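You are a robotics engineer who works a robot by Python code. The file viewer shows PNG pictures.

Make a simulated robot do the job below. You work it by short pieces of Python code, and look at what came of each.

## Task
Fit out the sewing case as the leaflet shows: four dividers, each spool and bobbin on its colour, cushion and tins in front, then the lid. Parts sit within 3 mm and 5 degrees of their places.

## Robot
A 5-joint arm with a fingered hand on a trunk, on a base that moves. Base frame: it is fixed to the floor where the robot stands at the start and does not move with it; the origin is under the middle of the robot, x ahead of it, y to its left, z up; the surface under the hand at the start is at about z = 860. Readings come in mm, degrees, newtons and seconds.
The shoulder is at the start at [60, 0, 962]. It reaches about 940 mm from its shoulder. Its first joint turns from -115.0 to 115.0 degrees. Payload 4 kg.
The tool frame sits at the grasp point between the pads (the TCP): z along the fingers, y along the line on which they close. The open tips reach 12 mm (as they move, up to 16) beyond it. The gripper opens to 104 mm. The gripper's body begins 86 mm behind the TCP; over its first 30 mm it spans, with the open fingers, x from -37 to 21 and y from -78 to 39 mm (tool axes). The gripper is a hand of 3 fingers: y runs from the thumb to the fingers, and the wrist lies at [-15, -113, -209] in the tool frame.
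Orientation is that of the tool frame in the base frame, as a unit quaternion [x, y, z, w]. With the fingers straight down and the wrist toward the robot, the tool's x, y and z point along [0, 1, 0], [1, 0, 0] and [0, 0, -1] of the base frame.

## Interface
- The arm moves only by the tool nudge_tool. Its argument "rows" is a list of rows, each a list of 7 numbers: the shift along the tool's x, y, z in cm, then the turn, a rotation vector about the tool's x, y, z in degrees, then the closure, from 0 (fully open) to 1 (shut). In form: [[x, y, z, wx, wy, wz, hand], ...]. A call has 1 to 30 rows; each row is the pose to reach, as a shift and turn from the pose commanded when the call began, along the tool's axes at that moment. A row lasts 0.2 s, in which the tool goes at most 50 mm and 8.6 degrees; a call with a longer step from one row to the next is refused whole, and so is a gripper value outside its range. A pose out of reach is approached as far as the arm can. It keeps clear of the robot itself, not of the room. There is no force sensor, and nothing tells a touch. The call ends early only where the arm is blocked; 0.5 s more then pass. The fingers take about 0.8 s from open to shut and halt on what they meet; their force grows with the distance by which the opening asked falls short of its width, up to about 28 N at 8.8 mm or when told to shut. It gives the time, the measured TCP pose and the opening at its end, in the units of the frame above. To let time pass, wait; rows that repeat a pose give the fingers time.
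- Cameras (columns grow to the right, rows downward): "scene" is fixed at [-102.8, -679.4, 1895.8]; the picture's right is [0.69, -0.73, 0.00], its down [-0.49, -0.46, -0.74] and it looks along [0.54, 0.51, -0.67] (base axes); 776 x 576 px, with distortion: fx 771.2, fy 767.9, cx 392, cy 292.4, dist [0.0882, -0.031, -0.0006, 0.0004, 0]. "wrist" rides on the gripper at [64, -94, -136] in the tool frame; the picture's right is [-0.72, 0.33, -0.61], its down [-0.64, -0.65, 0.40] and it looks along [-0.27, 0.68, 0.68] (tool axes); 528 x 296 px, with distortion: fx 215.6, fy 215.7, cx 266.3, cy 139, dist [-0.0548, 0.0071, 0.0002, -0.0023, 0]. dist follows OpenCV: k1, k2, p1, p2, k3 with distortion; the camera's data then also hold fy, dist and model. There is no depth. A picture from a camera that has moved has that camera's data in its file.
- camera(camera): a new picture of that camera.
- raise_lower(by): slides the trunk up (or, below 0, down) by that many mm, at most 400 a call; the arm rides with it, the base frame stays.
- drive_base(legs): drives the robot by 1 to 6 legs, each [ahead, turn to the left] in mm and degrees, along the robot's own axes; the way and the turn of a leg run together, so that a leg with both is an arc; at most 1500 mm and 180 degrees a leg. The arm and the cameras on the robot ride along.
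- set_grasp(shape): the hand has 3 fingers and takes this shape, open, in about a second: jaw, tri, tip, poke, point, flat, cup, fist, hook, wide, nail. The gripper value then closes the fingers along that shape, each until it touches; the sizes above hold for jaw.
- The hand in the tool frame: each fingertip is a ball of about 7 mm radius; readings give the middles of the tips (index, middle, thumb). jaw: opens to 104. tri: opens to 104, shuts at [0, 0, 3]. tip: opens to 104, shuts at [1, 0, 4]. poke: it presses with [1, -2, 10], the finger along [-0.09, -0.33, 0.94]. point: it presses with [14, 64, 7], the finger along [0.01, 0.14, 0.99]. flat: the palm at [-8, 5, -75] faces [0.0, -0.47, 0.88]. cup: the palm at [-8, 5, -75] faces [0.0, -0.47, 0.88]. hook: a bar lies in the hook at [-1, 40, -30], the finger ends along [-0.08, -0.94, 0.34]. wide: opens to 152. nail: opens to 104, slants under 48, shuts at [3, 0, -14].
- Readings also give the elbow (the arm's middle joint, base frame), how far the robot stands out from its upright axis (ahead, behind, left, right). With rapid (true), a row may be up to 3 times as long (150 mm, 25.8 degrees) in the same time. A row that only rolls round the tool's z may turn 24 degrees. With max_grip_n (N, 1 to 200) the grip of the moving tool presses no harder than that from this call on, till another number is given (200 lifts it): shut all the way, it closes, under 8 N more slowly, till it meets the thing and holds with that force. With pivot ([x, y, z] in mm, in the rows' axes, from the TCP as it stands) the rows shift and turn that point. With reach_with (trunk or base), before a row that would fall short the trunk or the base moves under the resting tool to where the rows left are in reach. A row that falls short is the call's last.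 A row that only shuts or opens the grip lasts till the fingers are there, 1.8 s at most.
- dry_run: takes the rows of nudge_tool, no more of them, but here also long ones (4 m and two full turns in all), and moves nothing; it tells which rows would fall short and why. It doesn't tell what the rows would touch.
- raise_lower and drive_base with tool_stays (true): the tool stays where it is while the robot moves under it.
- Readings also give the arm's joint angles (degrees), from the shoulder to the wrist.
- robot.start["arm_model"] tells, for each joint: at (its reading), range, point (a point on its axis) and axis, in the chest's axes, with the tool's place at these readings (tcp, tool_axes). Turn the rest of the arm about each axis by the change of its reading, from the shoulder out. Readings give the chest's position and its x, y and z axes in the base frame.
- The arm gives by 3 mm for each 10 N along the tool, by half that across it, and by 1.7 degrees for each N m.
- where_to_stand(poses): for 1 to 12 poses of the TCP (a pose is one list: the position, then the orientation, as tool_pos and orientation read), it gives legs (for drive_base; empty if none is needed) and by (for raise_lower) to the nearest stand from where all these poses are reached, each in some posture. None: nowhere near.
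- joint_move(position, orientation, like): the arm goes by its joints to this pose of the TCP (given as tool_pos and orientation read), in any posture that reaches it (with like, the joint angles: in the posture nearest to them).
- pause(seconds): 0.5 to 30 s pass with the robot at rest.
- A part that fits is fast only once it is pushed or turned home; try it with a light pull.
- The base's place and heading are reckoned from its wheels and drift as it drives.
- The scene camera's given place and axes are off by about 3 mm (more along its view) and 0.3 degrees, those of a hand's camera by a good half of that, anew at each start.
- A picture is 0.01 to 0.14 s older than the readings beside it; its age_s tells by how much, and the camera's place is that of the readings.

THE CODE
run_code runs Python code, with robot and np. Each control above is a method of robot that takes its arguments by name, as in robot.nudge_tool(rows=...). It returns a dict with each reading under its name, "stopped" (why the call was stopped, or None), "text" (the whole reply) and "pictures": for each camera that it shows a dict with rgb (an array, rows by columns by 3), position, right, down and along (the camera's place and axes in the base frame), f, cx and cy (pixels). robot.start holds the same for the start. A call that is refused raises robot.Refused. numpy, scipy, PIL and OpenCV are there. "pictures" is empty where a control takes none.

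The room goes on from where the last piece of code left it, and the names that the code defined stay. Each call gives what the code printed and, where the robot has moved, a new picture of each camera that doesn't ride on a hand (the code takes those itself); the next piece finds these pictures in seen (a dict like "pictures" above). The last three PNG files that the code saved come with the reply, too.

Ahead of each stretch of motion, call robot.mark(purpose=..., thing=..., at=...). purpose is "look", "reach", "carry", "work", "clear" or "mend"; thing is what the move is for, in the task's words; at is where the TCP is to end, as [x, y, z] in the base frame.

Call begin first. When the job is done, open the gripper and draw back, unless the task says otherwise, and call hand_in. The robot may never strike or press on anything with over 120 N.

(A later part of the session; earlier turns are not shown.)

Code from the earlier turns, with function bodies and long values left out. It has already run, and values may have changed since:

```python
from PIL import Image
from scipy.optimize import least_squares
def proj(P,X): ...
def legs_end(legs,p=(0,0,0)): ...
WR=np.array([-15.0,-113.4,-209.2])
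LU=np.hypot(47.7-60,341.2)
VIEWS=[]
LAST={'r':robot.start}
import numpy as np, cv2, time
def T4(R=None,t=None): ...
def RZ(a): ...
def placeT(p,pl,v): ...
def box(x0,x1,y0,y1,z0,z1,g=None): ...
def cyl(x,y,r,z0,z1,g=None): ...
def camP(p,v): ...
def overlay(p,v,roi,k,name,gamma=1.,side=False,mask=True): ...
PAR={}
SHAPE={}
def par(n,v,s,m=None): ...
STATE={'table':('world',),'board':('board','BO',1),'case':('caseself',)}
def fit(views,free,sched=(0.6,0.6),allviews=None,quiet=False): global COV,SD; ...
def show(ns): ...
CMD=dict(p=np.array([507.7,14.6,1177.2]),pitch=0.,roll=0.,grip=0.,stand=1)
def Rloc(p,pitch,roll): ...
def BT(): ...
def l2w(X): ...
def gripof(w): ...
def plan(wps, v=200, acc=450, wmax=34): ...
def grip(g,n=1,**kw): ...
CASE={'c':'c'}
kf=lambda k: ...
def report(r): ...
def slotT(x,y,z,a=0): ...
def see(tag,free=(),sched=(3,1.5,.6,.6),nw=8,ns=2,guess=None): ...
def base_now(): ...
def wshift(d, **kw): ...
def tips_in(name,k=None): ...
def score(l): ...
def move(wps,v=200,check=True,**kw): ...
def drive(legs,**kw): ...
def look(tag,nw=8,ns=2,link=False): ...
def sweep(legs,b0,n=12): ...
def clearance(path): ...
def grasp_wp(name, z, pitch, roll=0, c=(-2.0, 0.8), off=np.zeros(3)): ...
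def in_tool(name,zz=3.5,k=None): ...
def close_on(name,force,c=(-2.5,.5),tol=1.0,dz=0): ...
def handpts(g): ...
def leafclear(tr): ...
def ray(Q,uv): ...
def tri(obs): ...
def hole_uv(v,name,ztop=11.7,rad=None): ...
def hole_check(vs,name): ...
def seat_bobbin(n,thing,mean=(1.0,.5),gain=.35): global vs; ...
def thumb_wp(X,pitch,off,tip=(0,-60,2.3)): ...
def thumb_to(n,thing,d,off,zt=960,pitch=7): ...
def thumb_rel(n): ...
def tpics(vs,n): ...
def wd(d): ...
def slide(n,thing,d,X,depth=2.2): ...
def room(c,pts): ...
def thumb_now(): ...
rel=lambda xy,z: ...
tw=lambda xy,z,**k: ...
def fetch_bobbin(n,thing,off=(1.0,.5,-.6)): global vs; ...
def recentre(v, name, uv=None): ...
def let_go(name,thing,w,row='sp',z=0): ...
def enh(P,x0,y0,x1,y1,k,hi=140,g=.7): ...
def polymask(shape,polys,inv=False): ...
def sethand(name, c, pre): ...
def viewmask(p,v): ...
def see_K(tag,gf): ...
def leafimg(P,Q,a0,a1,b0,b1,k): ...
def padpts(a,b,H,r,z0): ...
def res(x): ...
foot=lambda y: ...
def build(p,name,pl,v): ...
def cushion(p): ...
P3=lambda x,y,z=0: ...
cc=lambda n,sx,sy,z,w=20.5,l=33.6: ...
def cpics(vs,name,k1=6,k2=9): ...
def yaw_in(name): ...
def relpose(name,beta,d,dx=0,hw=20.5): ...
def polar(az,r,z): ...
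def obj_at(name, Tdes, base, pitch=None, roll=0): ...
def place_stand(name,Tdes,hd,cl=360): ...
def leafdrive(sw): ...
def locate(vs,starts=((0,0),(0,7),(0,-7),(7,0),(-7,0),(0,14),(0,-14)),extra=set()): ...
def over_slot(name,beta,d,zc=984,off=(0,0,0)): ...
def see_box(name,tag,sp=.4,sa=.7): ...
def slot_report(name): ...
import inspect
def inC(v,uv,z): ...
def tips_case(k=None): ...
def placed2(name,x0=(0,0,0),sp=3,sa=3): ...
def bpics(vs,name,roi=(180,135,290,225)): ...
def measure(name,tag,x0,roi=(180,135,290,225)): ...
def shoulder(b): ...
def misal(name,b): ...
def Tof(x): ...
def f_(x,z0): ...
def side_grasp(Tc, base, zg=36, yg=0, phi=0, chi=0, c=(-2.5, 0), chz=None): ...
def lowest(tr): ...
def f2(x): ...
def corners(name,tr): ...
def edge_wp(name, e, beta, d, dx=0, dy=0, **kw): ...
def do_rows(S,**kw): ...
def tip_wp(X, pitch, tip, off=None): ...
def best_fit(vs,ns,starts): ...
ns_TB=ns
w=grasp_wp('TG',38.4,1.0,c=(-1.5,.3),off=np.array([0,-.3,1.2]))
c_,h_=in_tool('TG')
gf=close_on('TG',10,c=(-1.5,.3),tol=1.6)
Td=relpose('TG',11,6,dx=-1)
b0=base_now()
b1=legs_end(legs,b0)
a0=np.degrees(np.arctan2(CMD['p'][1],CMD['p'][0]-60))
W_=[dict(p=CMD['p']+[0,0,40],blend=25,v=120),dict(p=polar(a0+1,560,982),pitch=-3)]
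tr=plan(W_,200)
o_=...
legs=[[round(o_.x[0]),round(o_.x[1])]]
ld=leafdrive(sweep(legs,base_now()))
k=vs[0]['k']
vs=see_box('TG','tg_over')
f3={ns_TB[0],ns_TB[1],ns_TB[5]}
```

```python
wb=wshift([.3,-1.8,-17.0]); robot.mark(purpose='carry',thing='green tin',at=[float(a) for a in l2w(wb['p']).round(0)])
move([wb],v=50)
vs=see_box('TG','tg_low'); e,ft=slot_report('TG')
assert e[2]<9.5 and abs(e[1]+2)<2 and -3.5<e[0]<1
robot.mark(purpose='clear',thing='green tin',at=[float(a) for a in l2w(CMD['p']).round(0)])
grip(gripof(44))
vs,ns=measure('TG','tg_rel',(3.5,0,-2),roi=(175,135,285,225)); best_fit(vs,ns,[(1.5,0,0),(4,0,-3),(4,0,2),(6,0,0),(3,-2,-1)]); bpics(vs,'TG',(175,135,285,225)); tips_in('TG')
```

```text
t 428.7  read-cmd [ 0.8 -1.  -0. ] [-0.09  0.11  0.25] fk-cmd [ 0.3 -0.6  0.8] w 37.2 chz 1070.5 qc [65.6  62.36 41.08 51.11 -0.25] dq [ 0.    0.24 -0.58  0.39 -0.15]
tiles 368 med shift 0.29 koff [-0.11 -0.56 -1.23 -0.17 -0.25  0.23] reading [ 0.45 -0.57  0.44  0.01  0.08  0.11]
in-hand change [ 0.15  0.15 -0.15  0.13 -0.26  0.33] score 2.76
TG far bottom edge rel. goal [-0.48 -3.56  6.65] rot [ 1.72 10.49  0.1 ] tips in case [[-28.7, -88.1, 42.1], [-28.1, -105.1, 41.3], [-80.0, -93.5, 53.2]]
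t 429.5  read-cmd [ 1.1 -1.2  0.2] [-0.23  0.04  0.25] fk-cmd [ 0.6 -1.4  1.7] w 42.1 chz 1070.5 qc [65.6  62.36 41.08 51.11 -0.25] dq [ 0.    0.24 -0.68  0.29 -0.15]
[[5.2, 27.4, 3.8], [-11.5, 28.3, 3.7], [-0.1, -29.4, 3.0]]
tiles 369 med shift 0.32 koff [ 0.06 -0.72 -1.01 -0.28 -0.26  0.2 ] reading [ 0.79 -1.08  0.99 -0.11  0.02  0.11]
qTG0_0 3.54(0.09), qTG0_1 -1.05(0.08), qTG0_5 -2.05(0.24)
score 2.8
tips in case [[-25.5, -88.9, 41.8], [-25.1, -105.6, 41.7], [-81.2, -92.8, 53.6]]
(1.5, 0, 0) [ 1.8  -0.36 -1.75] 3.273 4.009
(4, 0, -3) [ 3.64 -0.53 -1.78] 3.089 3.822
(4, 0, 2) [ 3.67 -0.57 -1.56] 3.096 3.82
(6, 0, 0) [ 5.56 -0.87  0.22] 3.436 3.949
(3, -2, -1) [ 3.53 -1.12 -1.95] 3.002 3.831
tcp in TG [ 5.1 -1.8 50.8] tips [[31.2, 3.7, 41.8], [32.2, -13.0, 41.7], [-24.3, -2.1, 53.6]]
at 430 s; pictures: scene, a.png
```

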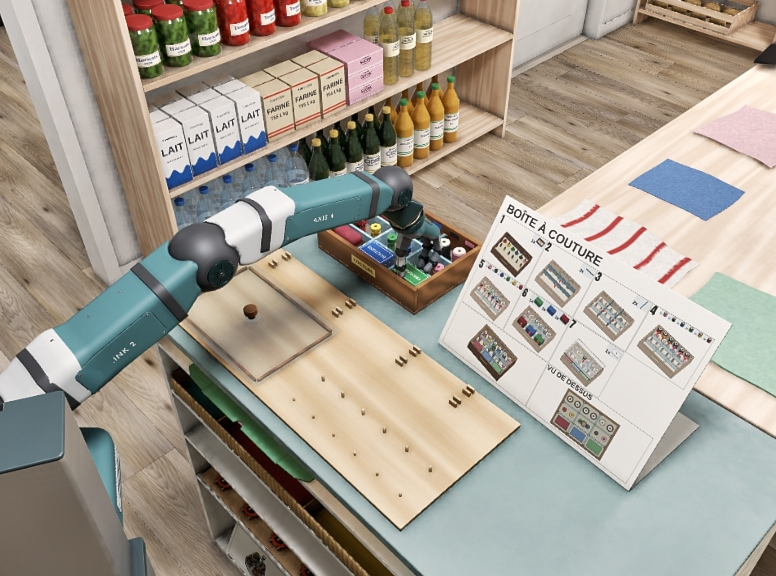

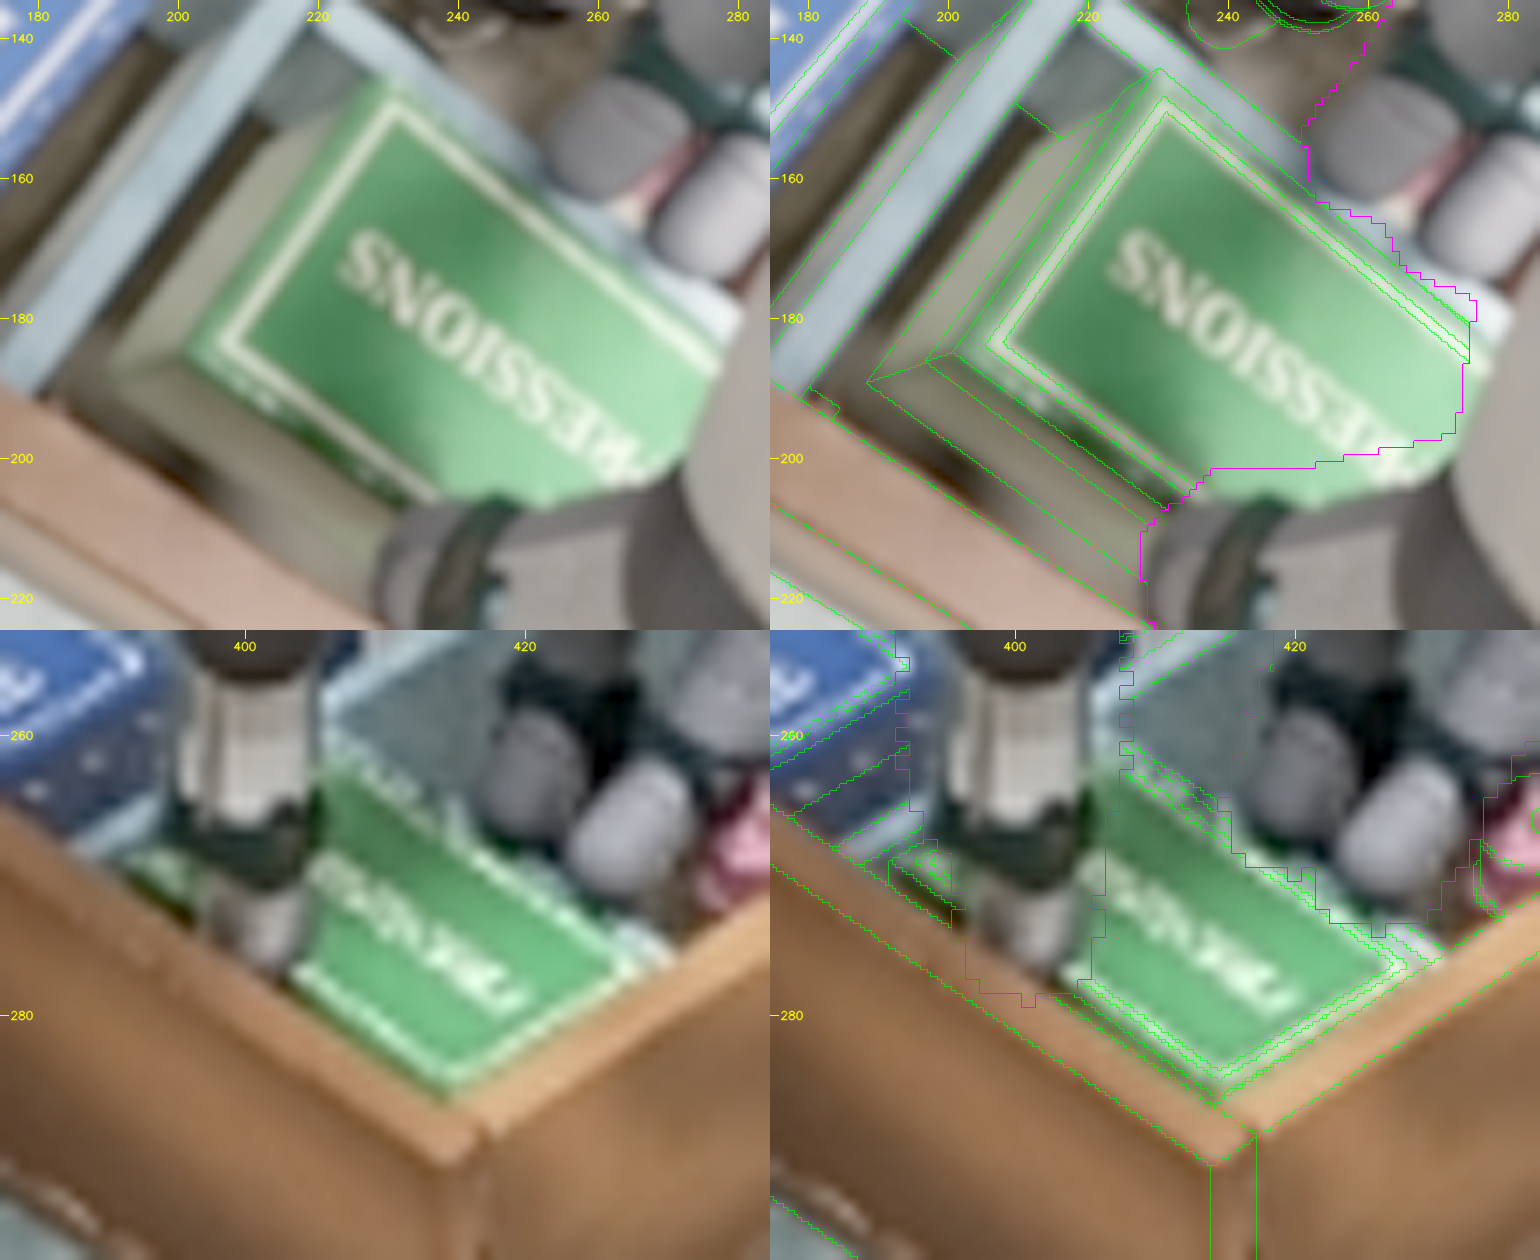

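```python
tp=[-2.5,20.3,3.8]; off=np.array([.8,-1.1,-.2])
wb=tip_wp([-26.3,-86,45.0],-13,tp,off); wc=tip_wp([-33.7,-86,44.6],-13,tp,off)
W_=[wshift([1.5,3,2],grip=gripof(38),v=40,blend=2),dict(grip=gripof(28),blend=1.5,v=50,**wb),dict(v=12,**wc)]
tr=plan(W_,60)
for s in tr:
    T=np.linalg.inv(slotT(0,0,0))@BT()@T4(Rloc(s[:3],s[3],s[4]),s[:3]+off); w_=104*(1-s[5])/2; print((T@[-2.5,w_+6.3,3.8,1])[:3].round(1),(T@[0,-w_-8.3,2.7,1])[:3].round(1))
robot.mark(purpose='work',thing='green tin',at=[float(a) for a in l2w(wc['p']).round(0)])
move(W_,v=60)
vs,ns=measure('TG','tg_push',(0,-1,-.5),roi=(180,135,290,225)); best_fit(vs,ns,[(-1.5,-1,0),(0,-1,0),(1.5,-1,-1)]); bpics(vs,'TG',(180,135,290,225)); tips_in('TG')
```

```text
[-25.8 -91.4  44.8] [-74.7 -87.8  56.3]
[-27.6 -86.   44.9] [-68.8 -82.7  55.6]
[-29.8 -86.   44.8] [-71.  -82.7  55.5]
[-31.9 -86.   44.7] [-73.1 -82.7  55.4]
[-33.7 -86.   44.6] [-74.9 -82.7  55.3]
t 430.9  read-cmd [ 1.6 -1.9 -1.1] [-0.18 -0.    0.2 ] fk-cmd [ 0.1 -1.7  0.2] w 28.1 chz 1070.4 qc [64.85 63.78 37.91 54.31  0.  ] dq [ 0.05  0.62 -1.21  0.59 -0.2 ]
tiles 377 med shift 0.30 koff [-0.72 -1.71 -1.61 -0.27 -0.21  0.21] reading [ 0.28 -1.81 -0.05 -0.08  0.06  0.13]
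qTG1_0 -1.36(0.07), qTG1_1 -0.69(0.08), qTG1_5 0.48(0.18)
score 2.78
tips in case [[-33.4, -79.1, 42.9], [-33.6, -96.6, 43.2], [-75.4, -84.3, 53.5]]
(-1.5, -1, 0) [-1.36 -0.68  0.49] 2.859 4.041
(0, -1, 0) [-1.36 -0.66  0.47] 2.871 4.037
(1.5, -1, -1) [-1.15 -0.62  0.24] 3.258 4.116
tcp in TG [ 9.1  6.2 51.5] tips [[28.4, 11.8, 42.9], [28.1, -5.7, 43.2], [-13.6, 6.9, 53.5]]
at 431 s; pictures: scene, a.png
```

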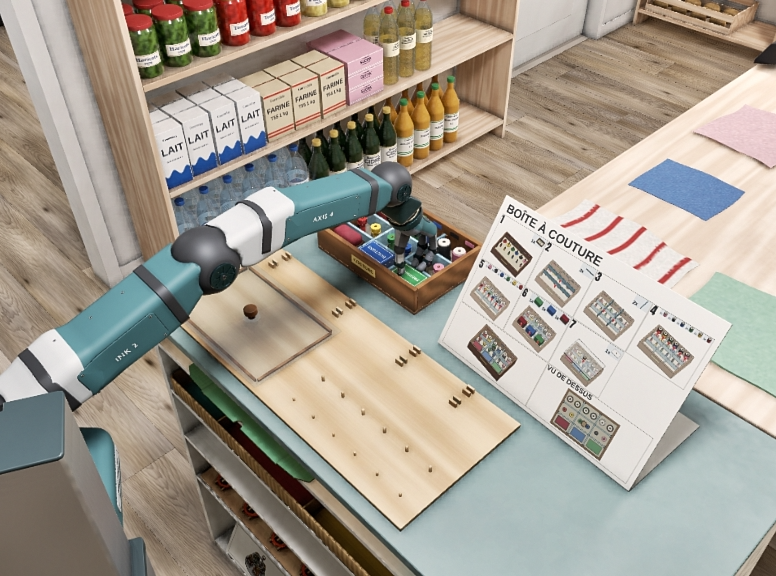

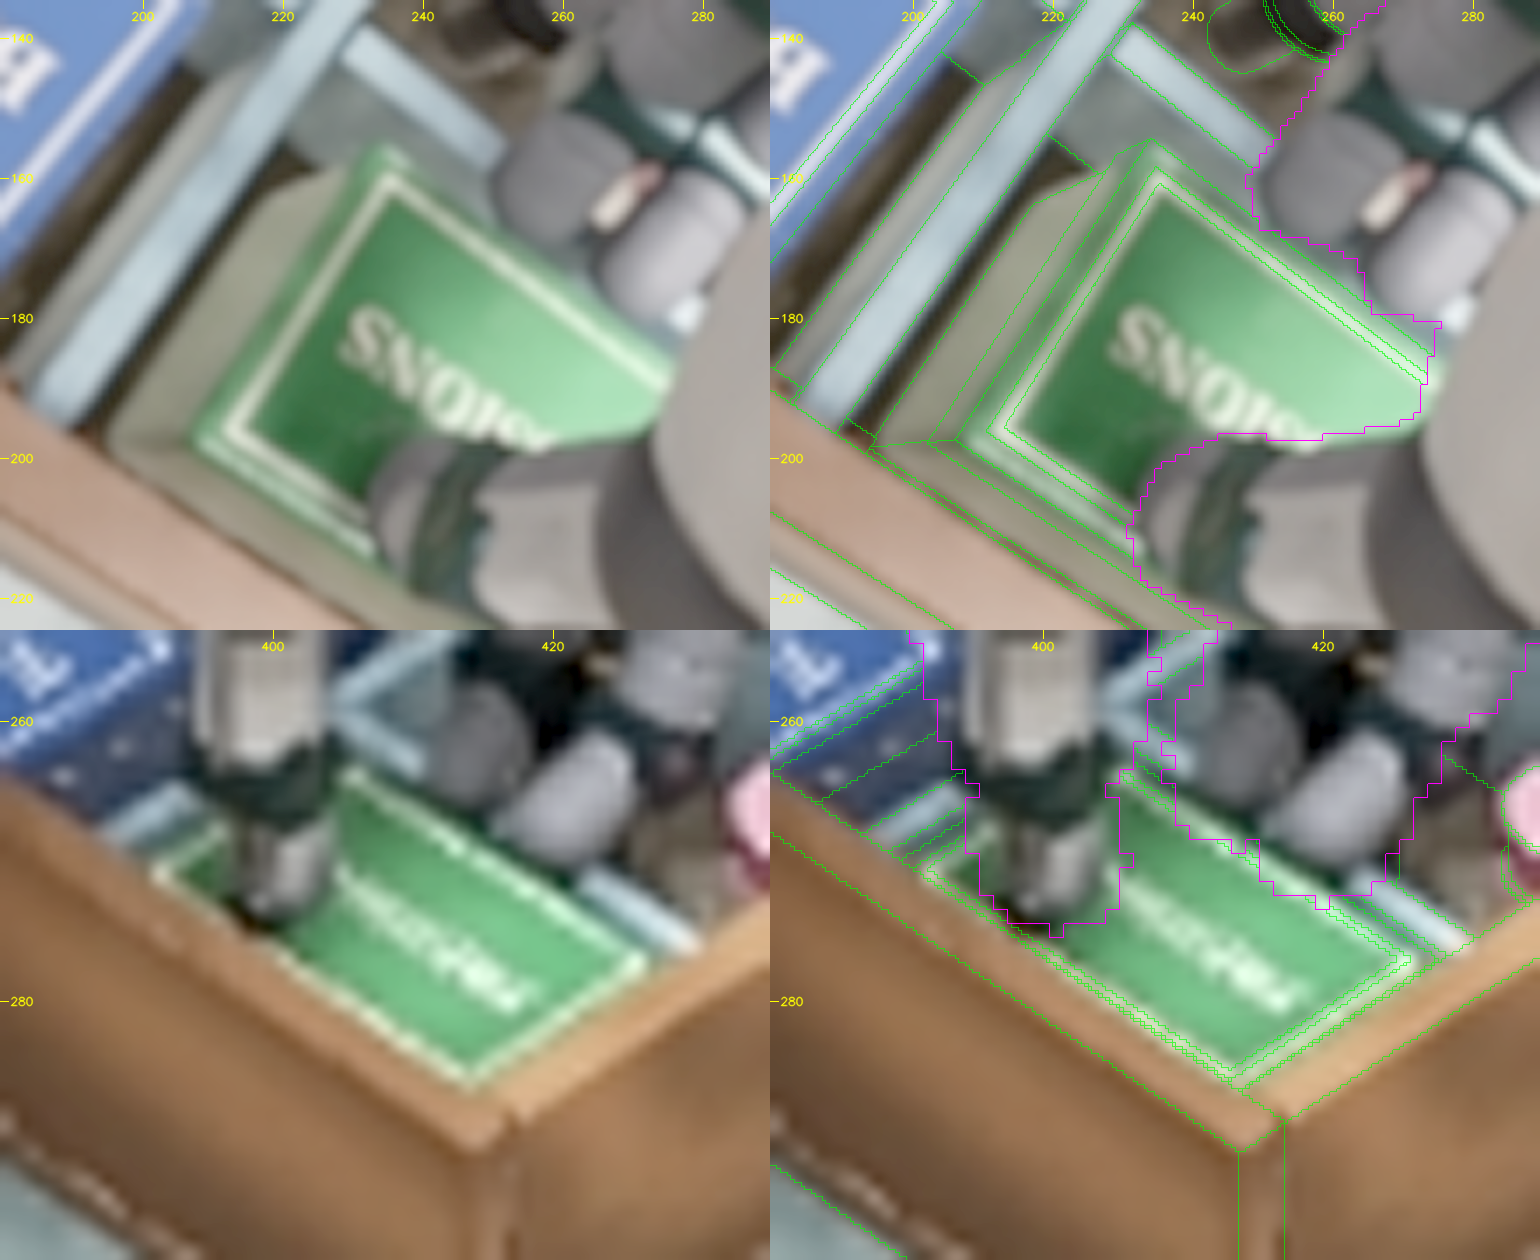

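```python
W_=[wshift([4.5,0,2],v=25,blend=2),wshift([2,4,44],v=120,grip=gripof(36),pitch=-9)]
robot.mark(purpose='clear',thing='green tin',at=[float(a) for a in l2w(W_[-1]['p']).round(0)])
move(W_,v=100)
vs,ns=measure('TG','tg_done',(-1.3,-.7,.5),roi=(170,150,280,240)); ns_TG=ns
f3={ns_TB[0],ns_TB[1],ns_TB[5]}; fit([vs[0]],f3,(.6,.6),allviews=[vs[0]],quiet=True); show(sorted(f3))
overlay(PAR,vs[0],(20,20,330,296),4,'a.png',gamma=.7)
for s in range(22):
    try: b=np.array([PAR['B%dx'%s],PAR['B%dy'%s],PAR['B%da'%s]]); print(s,b.round(0),clearance(b[None]).round(0))
    except Exception as e: print(s,e)
print({k:(round(float(v),2),round(float(SD.get(k,0)),2)) for k,v in PAR.items() if k[0] in 'lL' or k.startswith('kn')})
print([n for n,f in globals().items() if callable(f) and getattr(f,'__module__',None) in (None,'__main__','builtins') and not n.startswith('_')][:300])
```

```text
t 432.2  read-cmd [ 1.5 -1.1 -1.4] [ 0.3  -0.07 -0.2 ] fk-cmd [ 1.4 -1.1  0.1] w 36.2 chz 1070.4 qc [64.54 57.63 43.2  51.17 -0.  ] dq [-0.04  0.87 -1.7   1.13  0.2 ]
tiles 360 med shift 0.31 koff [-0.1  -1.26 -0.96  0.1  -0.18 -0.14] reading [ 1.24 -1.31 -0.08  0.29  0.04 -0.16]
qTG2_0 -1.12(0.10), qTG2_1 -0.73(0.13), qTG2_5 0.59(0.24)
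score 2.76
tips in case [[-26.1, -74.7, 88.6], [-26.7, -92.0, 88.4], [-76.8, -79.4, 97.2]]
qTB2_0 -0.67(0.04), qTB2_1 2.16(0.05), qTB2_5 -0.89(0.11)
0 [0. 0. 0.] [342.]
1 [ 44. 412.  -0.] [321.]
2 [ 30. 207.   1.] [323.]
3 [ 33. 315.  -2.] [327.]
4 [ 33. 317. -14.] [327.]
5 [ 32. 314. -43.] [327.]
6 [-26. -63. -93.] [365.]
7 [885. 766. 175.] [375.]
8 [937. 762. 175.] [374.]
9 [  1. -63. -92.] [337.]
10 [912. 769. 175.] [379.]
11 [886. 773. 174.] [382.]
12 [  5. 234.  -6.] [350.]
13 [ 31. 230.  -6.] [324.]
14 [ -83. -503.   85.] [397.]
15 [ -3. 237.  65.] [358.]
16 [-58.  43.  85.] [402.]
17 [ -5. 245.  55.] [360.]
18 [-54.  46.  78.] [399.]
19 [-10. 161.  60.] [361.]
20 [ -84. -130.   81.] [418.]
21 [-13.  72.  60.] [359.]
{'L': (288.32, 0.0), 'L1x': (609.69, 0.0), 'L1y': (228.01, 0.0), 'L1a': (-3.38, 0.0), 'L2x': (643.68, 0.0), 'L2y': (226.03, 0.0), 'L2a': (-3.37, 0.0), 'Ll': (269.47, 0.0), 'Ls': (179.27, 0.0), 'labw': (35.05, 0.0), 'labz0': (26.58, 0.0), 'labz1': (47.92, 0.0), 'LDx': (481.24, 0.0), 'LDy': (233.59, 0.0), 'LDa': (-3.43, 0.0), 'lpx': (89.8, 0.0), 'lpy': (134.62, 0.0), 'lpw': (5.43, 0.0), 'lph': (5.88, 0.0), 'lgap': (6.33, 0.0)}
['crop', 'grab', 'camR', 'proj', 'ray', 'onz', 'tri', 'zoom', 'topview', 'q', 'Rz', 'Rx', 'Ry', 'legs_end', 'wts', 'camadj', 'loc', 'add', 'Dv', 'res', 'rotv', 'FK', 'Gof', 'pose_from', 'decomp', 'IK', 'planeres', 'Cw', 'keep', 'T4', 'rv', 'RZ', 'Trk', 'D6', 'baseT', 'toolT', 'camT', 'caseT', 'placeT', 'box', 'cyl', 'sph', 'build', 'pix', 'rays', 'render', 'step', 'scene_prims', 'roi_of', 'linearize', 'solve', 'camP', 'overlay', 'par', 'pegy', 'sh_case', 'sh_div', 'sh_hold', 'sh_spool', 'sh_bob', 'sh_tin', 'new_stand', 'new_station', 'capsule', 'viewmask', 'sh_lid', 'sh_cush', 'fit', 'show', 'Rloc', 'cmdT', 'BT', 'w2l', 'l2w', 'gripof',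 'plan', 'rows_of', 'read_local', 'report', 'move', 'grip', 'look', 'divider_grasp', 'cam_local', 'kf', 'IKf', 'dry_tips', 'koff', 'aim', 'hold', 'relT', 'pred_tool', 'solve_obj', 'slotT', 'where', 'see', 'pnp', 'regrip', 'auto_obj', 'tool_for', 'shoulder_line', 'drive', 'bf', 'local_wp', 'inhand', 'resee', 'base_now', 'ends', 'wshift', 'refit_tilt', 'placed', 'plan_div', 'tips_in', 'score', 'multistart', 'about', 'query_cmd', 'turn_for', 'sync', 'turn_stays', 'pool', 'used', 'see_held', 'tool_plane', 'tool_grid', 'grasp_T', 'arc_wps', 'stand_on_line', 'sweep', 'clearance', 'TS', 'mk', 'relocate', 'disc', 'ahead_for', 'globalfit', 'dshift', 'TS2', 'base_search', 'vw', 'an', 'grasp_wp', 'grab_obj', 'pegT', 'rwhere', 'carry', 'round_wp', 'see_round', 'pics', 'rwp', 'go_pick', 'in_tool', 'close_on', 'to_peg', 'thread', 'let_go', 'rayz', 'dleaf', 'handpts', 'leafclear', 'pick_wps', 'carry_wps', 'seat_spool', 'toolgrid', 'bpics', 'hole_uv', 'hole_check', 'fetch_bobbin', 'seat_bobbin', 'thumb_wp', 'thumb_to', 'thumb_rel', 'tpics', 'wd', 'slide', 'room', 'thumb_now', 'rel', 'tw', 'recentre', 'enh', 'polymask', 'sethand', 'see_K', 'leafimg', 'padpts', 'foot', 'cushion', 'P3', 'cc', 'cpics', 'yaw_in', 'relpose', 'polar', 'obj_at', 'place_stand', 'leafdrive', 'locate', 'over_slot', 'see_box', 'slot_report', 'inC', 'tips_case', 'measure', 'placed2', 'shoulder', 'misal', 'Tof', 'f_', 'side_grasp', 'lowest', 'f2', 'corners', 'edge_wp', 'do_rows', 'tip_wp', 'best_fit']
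at 432 s; pictures: scene, a.png
```

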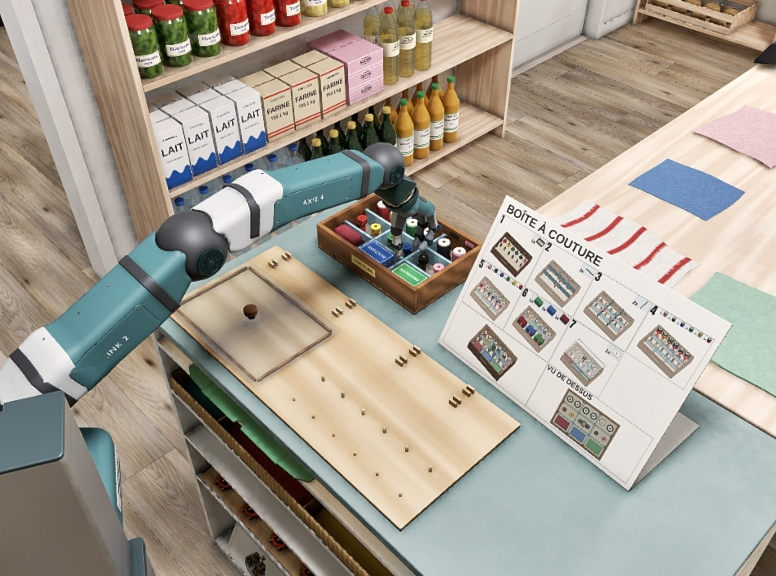

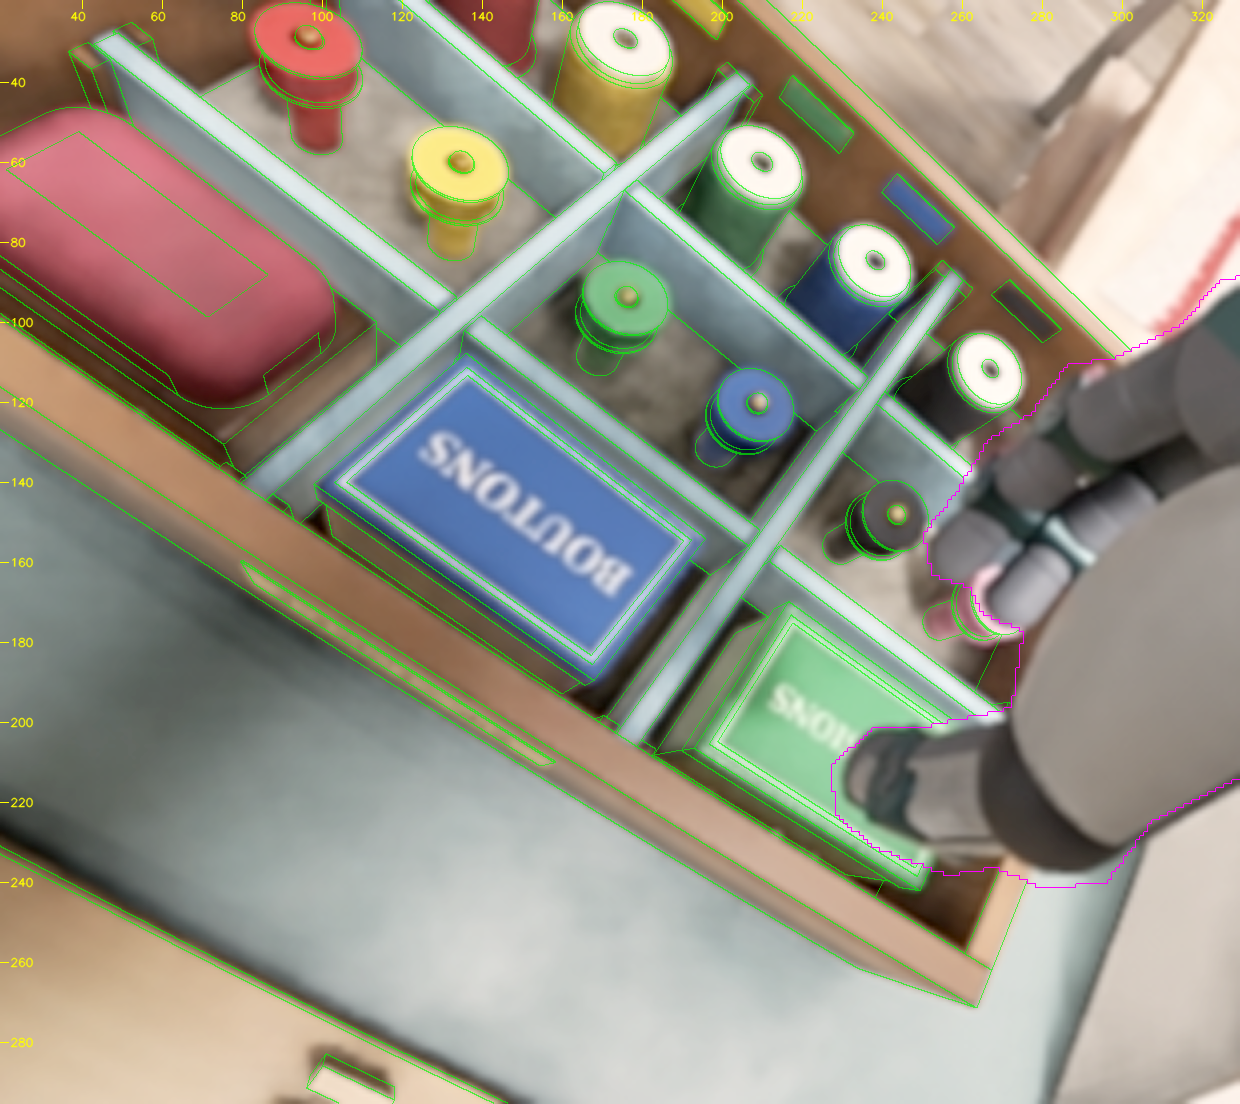

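```python
print(STATE['LD'],CASE,{k:round(float(PAR[k]),2) for k in ('L','W','H','tw_','tf') if k in PAR})
sel=[v for v in VIEWS if v['cam']=='wrist' and v['tag'] in('tg_stand','tg_pre','tg_lift','tg_stand2','tb_stand3','tb_lift')]
overlay(PAR,sel[2],(90,130,170,210),9,'a.png',gamma=.8,side=True)
print([v['tag'] for v in sel])
```

```text
('board', 'LD', 1) {'c': 'c'} {'L': 288.32, 'H': 63.08, 'tw_': 8.69, 'tf': 7.42}
['tb_lift', 'tb_stand3', 'tg_stand', 'tg_pre', 'tg_lift', 'tg_stand2']
at 432 s; pictures: a.png
```

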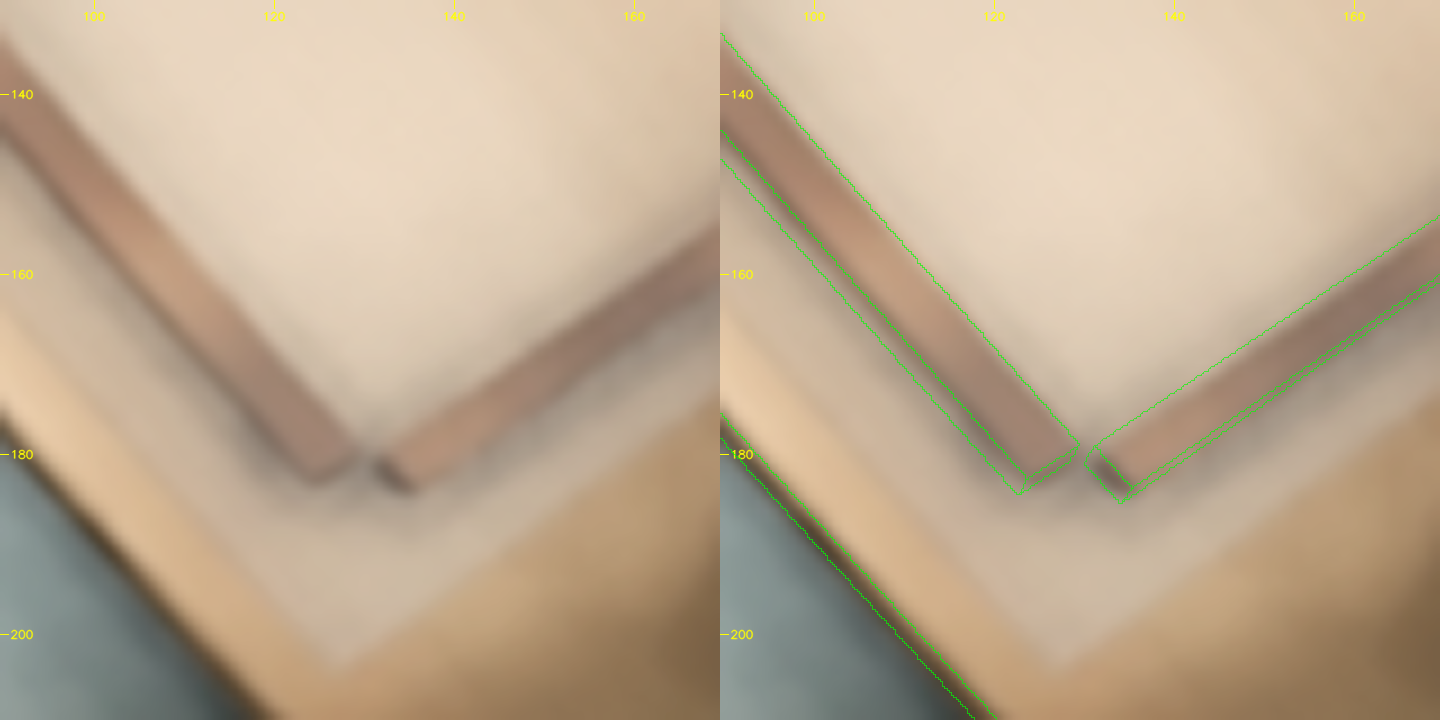

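```python
par('ltap',1.8,1.5); par('ltz',.7,.4)
def sh_lid(p):
    X,Y,w,h,g=p['lpx'],p['lpy'],p['lpw'],p['lph'],p['lgap']; L=[]; n=3; hz=h*min(max(p['ltz'],.1),.98)
    for z0,z1,t in [(hz*i/n,hz*(i+1)/n,p['ltap']*(1-i/n-.5/n)) for i in range(n)]+[(hz,h,0)]:
        tg=(lambda s:s) if t>0 else (lambda s:s+'t')
        L+=[box(X-w,X-t,-Y+g,Y-g,z0,z1,tg('lb1')),box(-X+t,-X+w,-Y+g,Y-g,z0,z1,tg('lb2')),box(-X+g,X-g,Y-w,Y-t,z0,z1,tg('lb3')),box(-X+g,X-g,-Y+t,-Y+w,z0,z1,tg('lb4'))]
    return L+[cyl(0,0,p['rkn'],h+3,p['hk']-1),cyl(0,0,p['rk'],p['hk0'],p['hk'])]
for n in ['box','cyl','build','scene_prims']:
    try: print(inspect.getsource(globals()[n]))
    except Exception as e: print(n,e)
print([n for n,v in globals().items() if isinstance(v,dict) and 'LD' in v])
cand=[]
for v in VIEWS:
    if v['cam']!='wrist' or v.get('skip') or 'LD' not in v['state']: continue
    try: Q=camP(PAR,v)
    except Exception: continue
    T=placeT(PAR,v['state']['LD'],v); pts=np.array([(T@[x,y,6,1])[:3] for x,y in[(-90,-135),(90,-135),(90,135),(-90,135),(0,0)]])
    d=(pts-Q['position'])@Q['along']; uv=np.array([proj(Q,X) for X in pts]); ok=(d>40)&(uv[:,0]>0)&(uv[:,0]<528)&(uv[:,1]>0)&(uv[:,1]<296)
    if ok.sum()>=2: cand.append(v); print(v['tag'],ok.astype(int),np.linalg.norm(pts[4]-Q['position']).round(),v.get('wt'))
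```

```text
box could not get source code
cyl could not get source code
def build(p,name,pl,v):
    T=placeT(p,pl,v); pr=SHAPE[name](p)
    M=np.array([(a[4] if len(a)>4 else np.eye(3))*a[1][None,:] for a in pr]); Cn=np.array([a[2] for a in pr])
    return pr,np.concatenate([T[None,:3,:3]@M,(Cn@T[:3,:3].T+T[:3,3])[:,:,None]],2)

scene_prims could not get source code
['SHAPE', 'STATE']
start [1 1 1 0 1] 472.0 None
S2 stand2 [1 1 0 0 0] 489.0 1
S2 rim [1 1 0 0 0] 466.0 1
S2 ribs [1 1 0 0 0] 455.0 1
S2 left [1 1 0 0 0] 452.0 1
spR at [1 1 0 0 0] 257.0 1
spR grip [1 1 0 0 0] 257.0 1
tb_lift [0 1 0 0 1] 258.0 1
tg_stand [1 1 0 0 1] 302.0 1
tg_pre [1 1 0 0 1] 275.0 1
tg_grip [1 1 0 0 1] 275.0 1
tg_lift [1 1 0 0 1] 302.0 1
at 432 s; pictures: none, as the robot has not moved
```

```python
SHAPE['LD']=sh_lid
LF={'LDx','LDy','LDa','lpx','lpy','lpw','lph','lgap','ltap','ltz','rk','hk','hk0','rkn'}
use=[v for v in VIEWS if v['cam']=='wrist' and v['tag'] in('start','spR at','tb_lift','tb_stand3','tg_stand','tg_pre','tg_lift','tg_stand2','tb_stand2')]+[v for v in VIEWS if v['cam']=='scene' and v['tag'] in('start','s1')]
print([(v['tag'],v['cam']) for v in use])
fr=set(LF)
for v in use:
    if v['cam']=='wrist' and v['tag']!='start': fr|=kf(v['k'])
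t=time.time(); fit(use,fr,(1.5,.6,.6,.6),allviews=use,quiet=True); print(time.time()-t); show(sorted(LF)); show(['ca','cx','cy','L','D','tw_','H'])
a=overlay(PAR,sel[2],(90,130,170,210),9,None,gamma=.8,side=True); b=overlay(PAR,sel[2],(95,5,175,60),9,None,gamma=.8,side=True);c=overlay(PAR,sel[2],(190,70,270,130),9,None,gamma=.8,side=True)
Image.fromarray(np.concatenate([a,b,c],0)).save('a.png')
```

```text
[('start', 'wrist'), ('spR at', 'wrist'), ('tb_stand2', 'wrist'), ('tb_lift', 'wrist'), ('tb_stand3', 'wrist'), ('tg_stand', 'wrist'), ('tg_pre', 'wrist'), ('tg_lift', 'wrist'), ('tg_stand2', 'wrist'), ('start', 'scene'), ('s1', 'scene')]
42.22365713119507
LDa -3.43(0.01), LDx 481.23(0.04), LDy 233.44(0.07), hk 32.84(0.16), hk0 22.33(0.20), lgap 6.08(0.10), lph 6.26(0.09), lpw 5.26(0.04), lpx 89.66(0.03), lpy 134.48(0.07), ltap -0.34(0.07), ltz 0.52(0.10), rk 12.56(0.05), rkn 6.32(0.15)
ca -3.46(0.00), cx 813.73(0.00), cy 159.99(0.00), L 288.32(0.00), D 198.72(0.00), tw_ 8.69(0.00), H 63.08(0.00)
at 432 s; pictures: a.png
```

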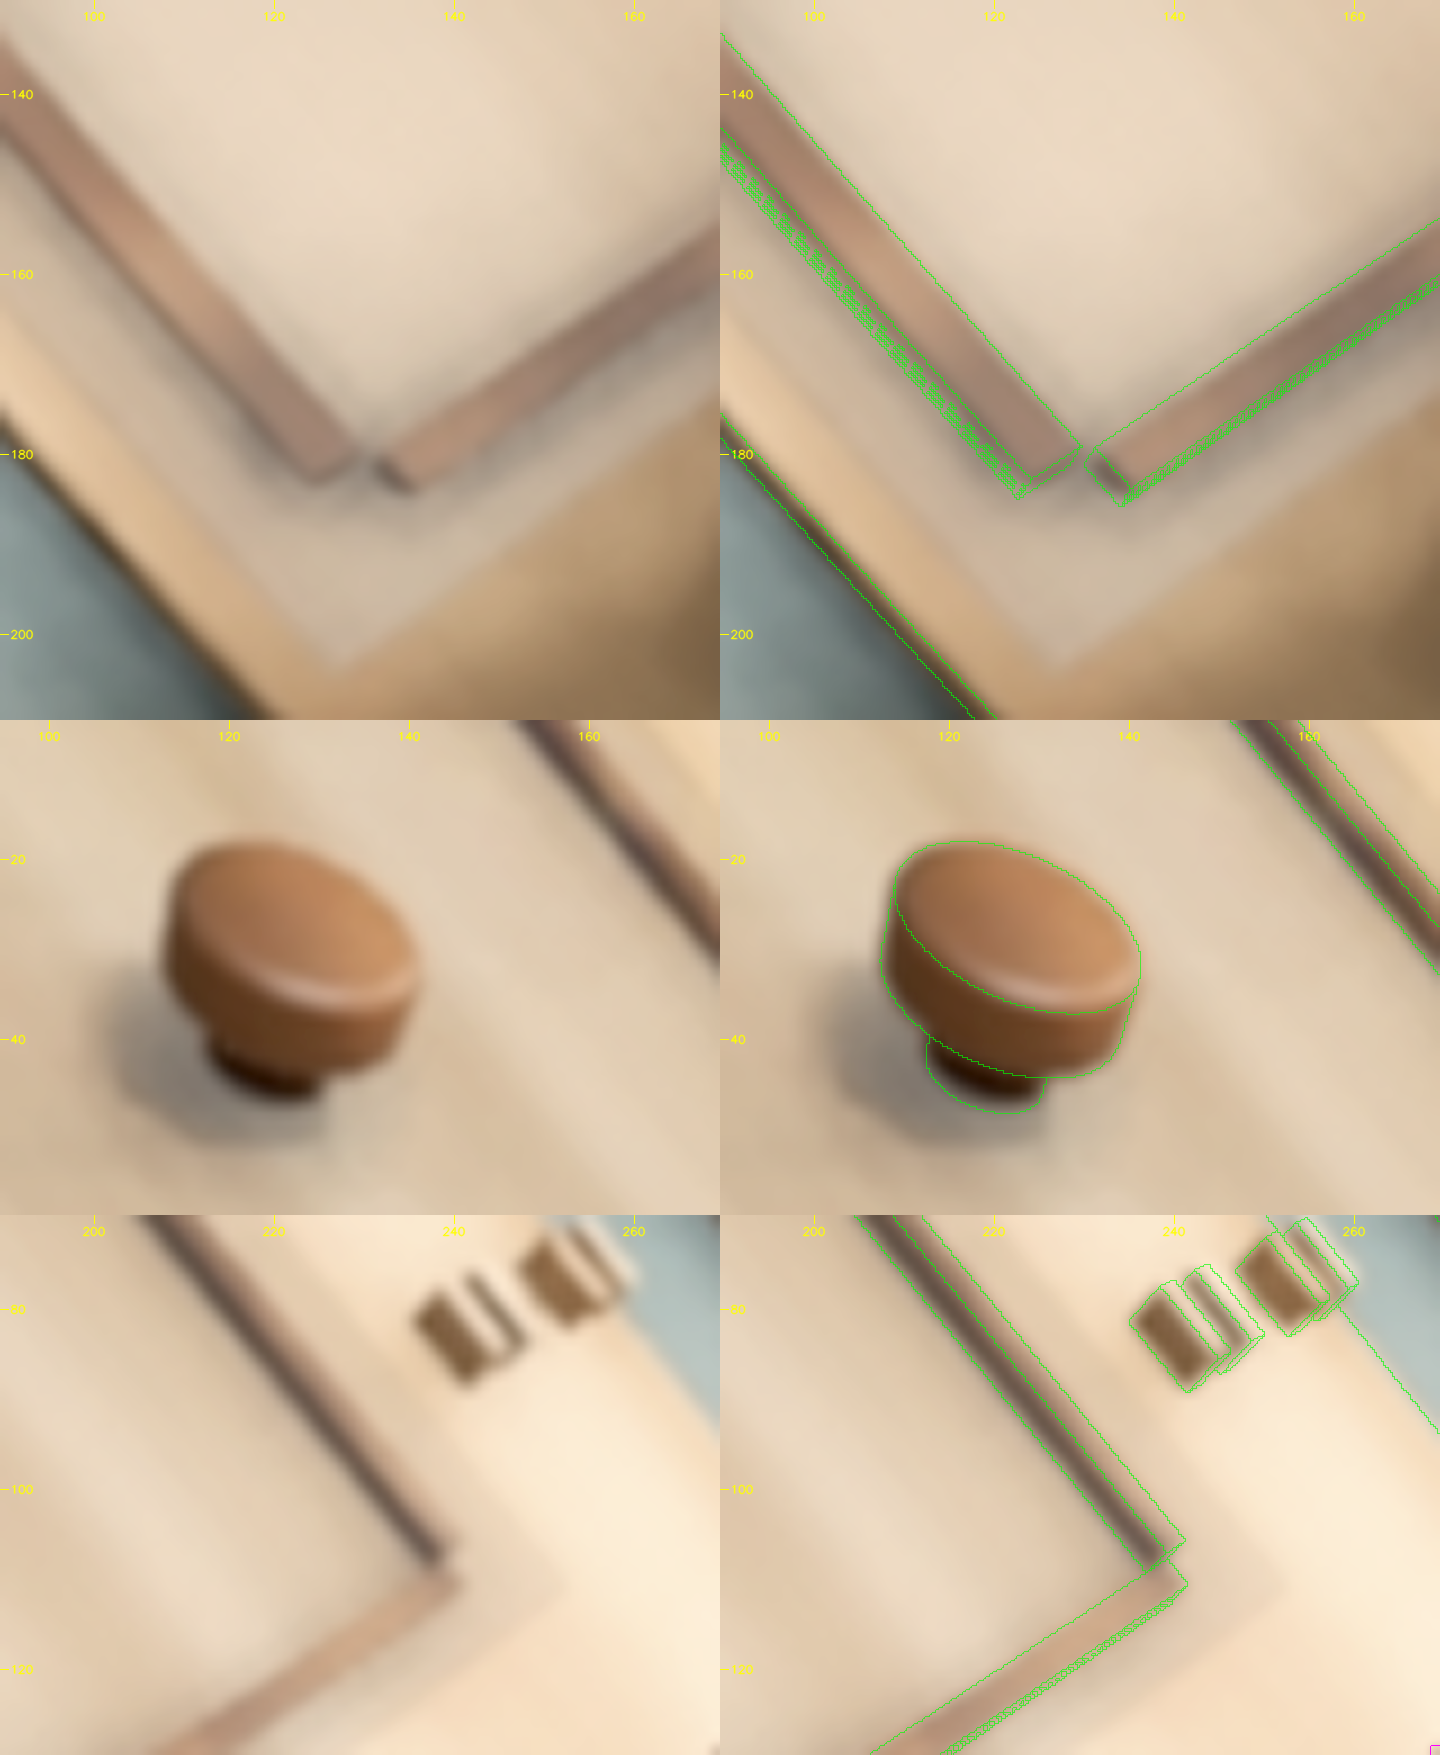

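```python
def sh_lid(p):
    X,Y,w,h,g=p['lpx'],p['lpy'],p['lpw'],p['lph'],p['lgap']
    return [box(X-w,X,-Y+g,Y-g,0,h),box(-X,-X+w,-Y+g,Y-g,0,h),box(-X+g,X-g,Y-w,Y,0,h),box(-X+g,X-g,-Y,-Y+w,0,h),cyl(0,0,p['rkn'],h+4.5,p['hk']-1),cyl(0,0,p['rk'],p['hk0'],p['hk'])]
SHAPE['LD']=sh_lid
def lidT(dz=0,dx=0,dy=0): return slotT(dx,dy,PAR['H']-PAR['tf']-PAR['lph']+dz)
def lid_plan(base,zg=27.3,c=(-2.3,.3),pitch=0):
    Bn=T4(RZ(base[2]),[base[0],base[1],0]); TL=T4(RZ(PAR['LDa']),[PAR['LDx'],PAR['LDy'],PAR['zb']])
    X=(np.linalg.inv(Bn)@TL@[0,0,zg,1])[:3]; p=X.copy()
    for i in range(4): p=X-Rloc(p,pitch,0)@[c[0],c[1],3.5]
    N=np.linalg.inv(Bn@T4(Rloc(p,pitch,0),p))@TL; Di=np.linalg.inv(lidT())
    E_=lambda q:Di@Bn@T4(Rloc(q,pitch,0),q)@N
    q=least_squares(lambda q:E_(q)[:3,3],(np.linalg.inv(Bn)@lidT())[:3,3]+[0,0,30]).x
    wdist=lambda p:np.linalg.norm(p+Rloc(p,pitch,0)@WR-[60,0,1070])
    return np.degrees(np.arctan2(E_(q)[1,0],E_(q)[0,0])),p,q,wdist(p),wdist(q)
b0=base_now(); hd=47
y=least_squares(lambda y:[lid_plan((foot(y[0])-337,y[0],hd))[0]],[283.],diff_step=1e-3).x[0]; st=np.array([foot(y)-337,y,hd]); print(st,lid_plan(st))
o_=least_squares(lambda x:(legs_end([[30,x[0]],[x[1],0],[70,hd-b0[2]-x[0]]],b0)-st)[:2],[27,130]); t1=round(o_.x[0],1)
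legs=[[30,t1],[round(o_.x[1]),0],[70,round(hd-b0[2]-t1,1)]]; sw=sweep(legs,b0); print(legs,legs_end(legs,b0).round(1),lid_plan(legs_end(legs,b0))[0]); print(np.c_[sw,clearance(sw)][::3].round(0))
```

```text
[ 20.34211237 268.85658858  47.        ] (np.float64(-7.745749758500453e-11), array([ 290.2487086 , -359.79740301,  899.22051489]), array([ 463.29899698, -653.06086017,  949.36367633]), np.float64(315.84554339068166), np.float64(659.976314499449))
[[30, np.float64(29.5)], [105, 0], [70, np.float64(-42.8)]] [ 20.3 269.1  47. ] 0.010446089417981641
[[-12.  74.  63. 358.]
 [ -8.  82.  71. 355.]
 [ -6.  90.  79. 353.]
 [ -5.  98.  87. 353.]
 [ -5. 120.  90. 354.]
 [ -5. 148.  90. 355.]
 [ -5. 177.  90. 357.]
 [ -5. 205.  90. 358.]
 [ -3. 224.  78. 357.]
 [  3. 243.  66. 352.]
 [ 12. 259.  55. 344.]]
at 432 s; pictures: none, as the robot has not moved
```

```python
legs=[[float(a),float(b)] for a,b in legs]
_,pg,_,_,_=lid_plan(st); p_end=np.r_[pg[:2],945]
W_=[dict(p=CMD['p']+(p_end-CMD['p'])*.35+[0,0,7],pitch=-6,grip=gripof(40),blend=100),dict(p=p_end,pitch=0.0,roll=0.0,grip=gripof(46))]
tr=plan(W_,230); print('leaflet',leafclear(tr),len(tr),l2w(p_end)); lowest(tr[::2])
robot.mark(purpose='reach',thing='lid',at=[481.,233.,899.])
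move(W_,v=230)
drive(legs)
vs=look('ld_stand',10,4); k=vs[0]['k']
for i in range(6): par('k%d_%d'%(k,i),0,.7 if i<3 else .1)
locate(vs); print(lid_plan(base_now()))
overlay(PAR,vs[0],(0,0,528,296),3,'a.png',gamma=.8)
```

```text
leaflet 118.2731422074587 10 [443.38395305 145.55000664 945.        ]
[-61. -78.  97.] [-8.7  0.   0.7] low [-37. -89.  90.] 83
[-132.  -69.   96.] [-6.8  0.   0.6] low [-106.  -80.   90.] 83
[-223.  -56.   90.] [-4.2  0.   0.6] low [-195.  -67.   85.] 78
[-311.  -45.   82.] [-1.7  0.   0.6] low [-282.  -54.   78.] 71
[-362.  -38.   77.] [-0.2  0.   0.6] low [-331.  -46.   73.] 66
Traceback (most recent call last):
  File "code237", line 6, in <module>
    move(W_,v=230)
    ~~~~^^^^^^^^^^
  File "code48", line 17, in move
    report(r)
    ~~~~~~^^^
  File "code22", line 5, in report
    qc=IKf(T[:3,3],T[:3,:3],r['chest position'][2]); qr=np.array([r['joint angles'][i] for i in(0,1,3,5,6)]); JL.append((r['clock'],qc,qr,x-T[:3,3]))
  File "code21", line 4, in IKf
    A=np.degrees(np.arccos((LU**2+d*d-LF**2)/(2*LU*d))); B=np.degrees(np.arccos((LF**2+d*d-LU**2)/(2*LF*d))); t=np.degrees(np.arctan2(r,w[2]))
                                      ~~^^~
TypeError: unsupported operand type(s) for ** or pow(): 'set' and 'int'
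at 435 s; pictures: scene
```

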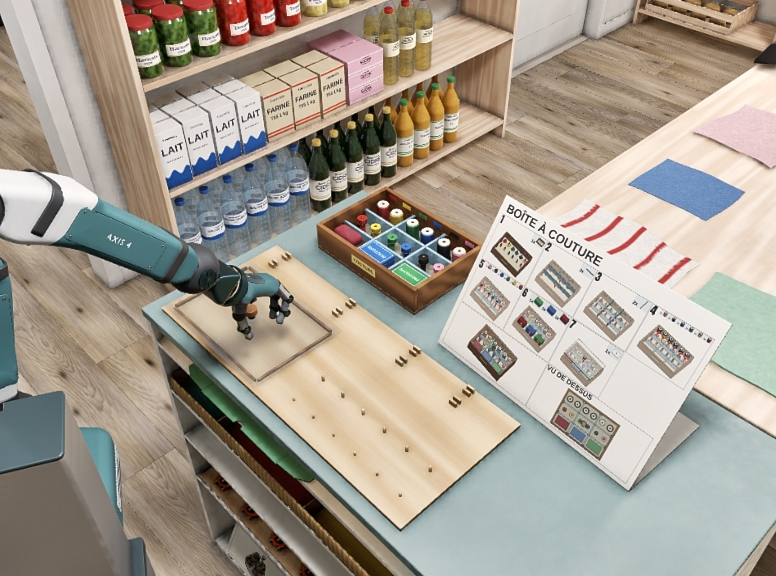

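```python
print(LU); LF=float(np.hypot(394.5-47.7,424.5-341.3)); print(LF)
import dis,types
def gl(f):
    s=set()
    def rec(c):
        for i in dis.get_instructions(c):
            if i.opname=='LOAD_GLOBAL': s.add(i.argval)
        for k_ in c.co_consts:
            if isinstance(k_,types.CodeType): rec(k_)
    rec(f.__code__); return s
seen_=set(); todo=['move','drive','look','see','locate','see_box','hold','close_on','obj_at','fit','overlay','tips_in','in_tool','leafclear','slotT','wshift','grip','sync']; data=set()
while todo:
    n=todo.pop()
    if n in seen_: continue
    seen_.add(n); g=globals().get(n)
    if isinstance(g,types.FunctionType): todo+=list(gl(g))
    elif n in globals() and not isinstance(g,(types.ModuleType,type)): data.add(n)
print({n:(type(globals()[n]).__name__, np.shape(globals()[n]) if isinstance(globals()[n],np.ndarray) else '') for n in sorted(data)})
report(LAST['r']); print(CMD)
```

```text
341.42163083202564
356.6405473302216
{'AM': ('dict', ''), 'AX': ('ndarray', (3,)), 'BL': ('ndarray', (3,)), 'CASE': ('dict', ''), 'CMD': ('dict', ''), 'CORN': ('ndarray', (4, 50)), 'CUM': ('list', ''), 'HM': ('dict', ''), 'JL': ('list', ''), 'KB': ('ndarray', (3,)), 'KN': ('int', ''), 'L1_': ('float64', ''), 'L2_': ('float64', ''), 'LAST': ('dict', ''), 'LEAF': ('list', ''), 'LF': ('float', ''), 'LINKS': ('list', ''), 'LU': ('float64', ''), 'MNT': ('ndarray', (4, 4)), 'PAR': ('dict', ''), 'PASSIVE': ('set', ''), 'PRI': ('dict', ''), 'PSF': ('dict', ''), 'RAYS': ('dict', ''), 'RD': ('ndarray', (3, 3)), 'SCN': ('ndarray', (4, 4)), 'SH': ('ndarray', (2,)), 'SHAPE': ('dict', ''), 'STA': ('list', ''), 'STATE': ('dict', ''), 'STP': ('tuple', ''), 'VIEWS': ('list', ''), 'WR': ('ndarray', (3,)), 'aF': ('float64', ''), 'aU': ('float64', ''), 'e1': ('ndarray',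 (3,)), 'e2': ('ndarray', (3,)), 'rng': ('Generator', ''), 'robot': ('Robot', '')}
t 434.8  read-cmd [ 0.7 -3.1  0.3] [-0.11  0.03 -0.06] fk-cmd [ 0.4 -2.2  0.7] w 44.4 chz 1070.2 qc [ 59.4    4.03 136.93   2.05   0.  ] dq [ 0.1   0.17 -0.33  0.05 -0.2 ]
{'p': array([ 290.2487086 , -359.79740301,  945.        ]), 'pitch': np.float64(0.0), 'roll': np.float64(0.0), 'grip': np.float64(0.5576923076923077), 'stand': 21, 'T': None}
at 435 s; pictures: none, as the robot has not moved
```

```python
drive(legs)
vs=look('ld_stand',10,4); k=vs[0]['k']
for i in range(6): par('k%d_%d'%(k,i),0,.7 if i<3 else .1)
locate(vs); print(lid_plan(base_now()))
overlay(PAR,vs[0],(0,0,528,296),3,'a.png',gamma=.8)
```

```text
stand 22 odometry [ 23.38 264.45  45.88] asked [ 20.28 269.06  46.98]
sync: shift [ 0.58 -1.79 -0.81] off-plane [ 0.03 -0.05  0.04] err 0.40
t 439.3  read-cmd [-1.3 -1.1  1. ] [-0.    0.04 -0.05] fk-cmd [ 0.3 -1.3  1.1] w 44.4 chz 1069.4 qc [ 59.55   4.28 136.62   2.07  -0.22] dq [-0.05  0.02 -0.22  0.13  0.02]
(0, 0) [45.7, 22.3, 267.8] 2.82
base [ 21.2 267.1  45.7] koff [ 0.    0.03  0.51 -0.03 -0.04 -0.01] score 2.64
(np.float64(-0.1323897744693819), array([ 298.88108592, -351.35849954,  899.22051489]), array([ 478.47234161, -640.66880889,  949.36367633]), np.float64(313.57067151693326), np.float64(657.672477241925))
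at 439 s; pictures: scene, a.png
```

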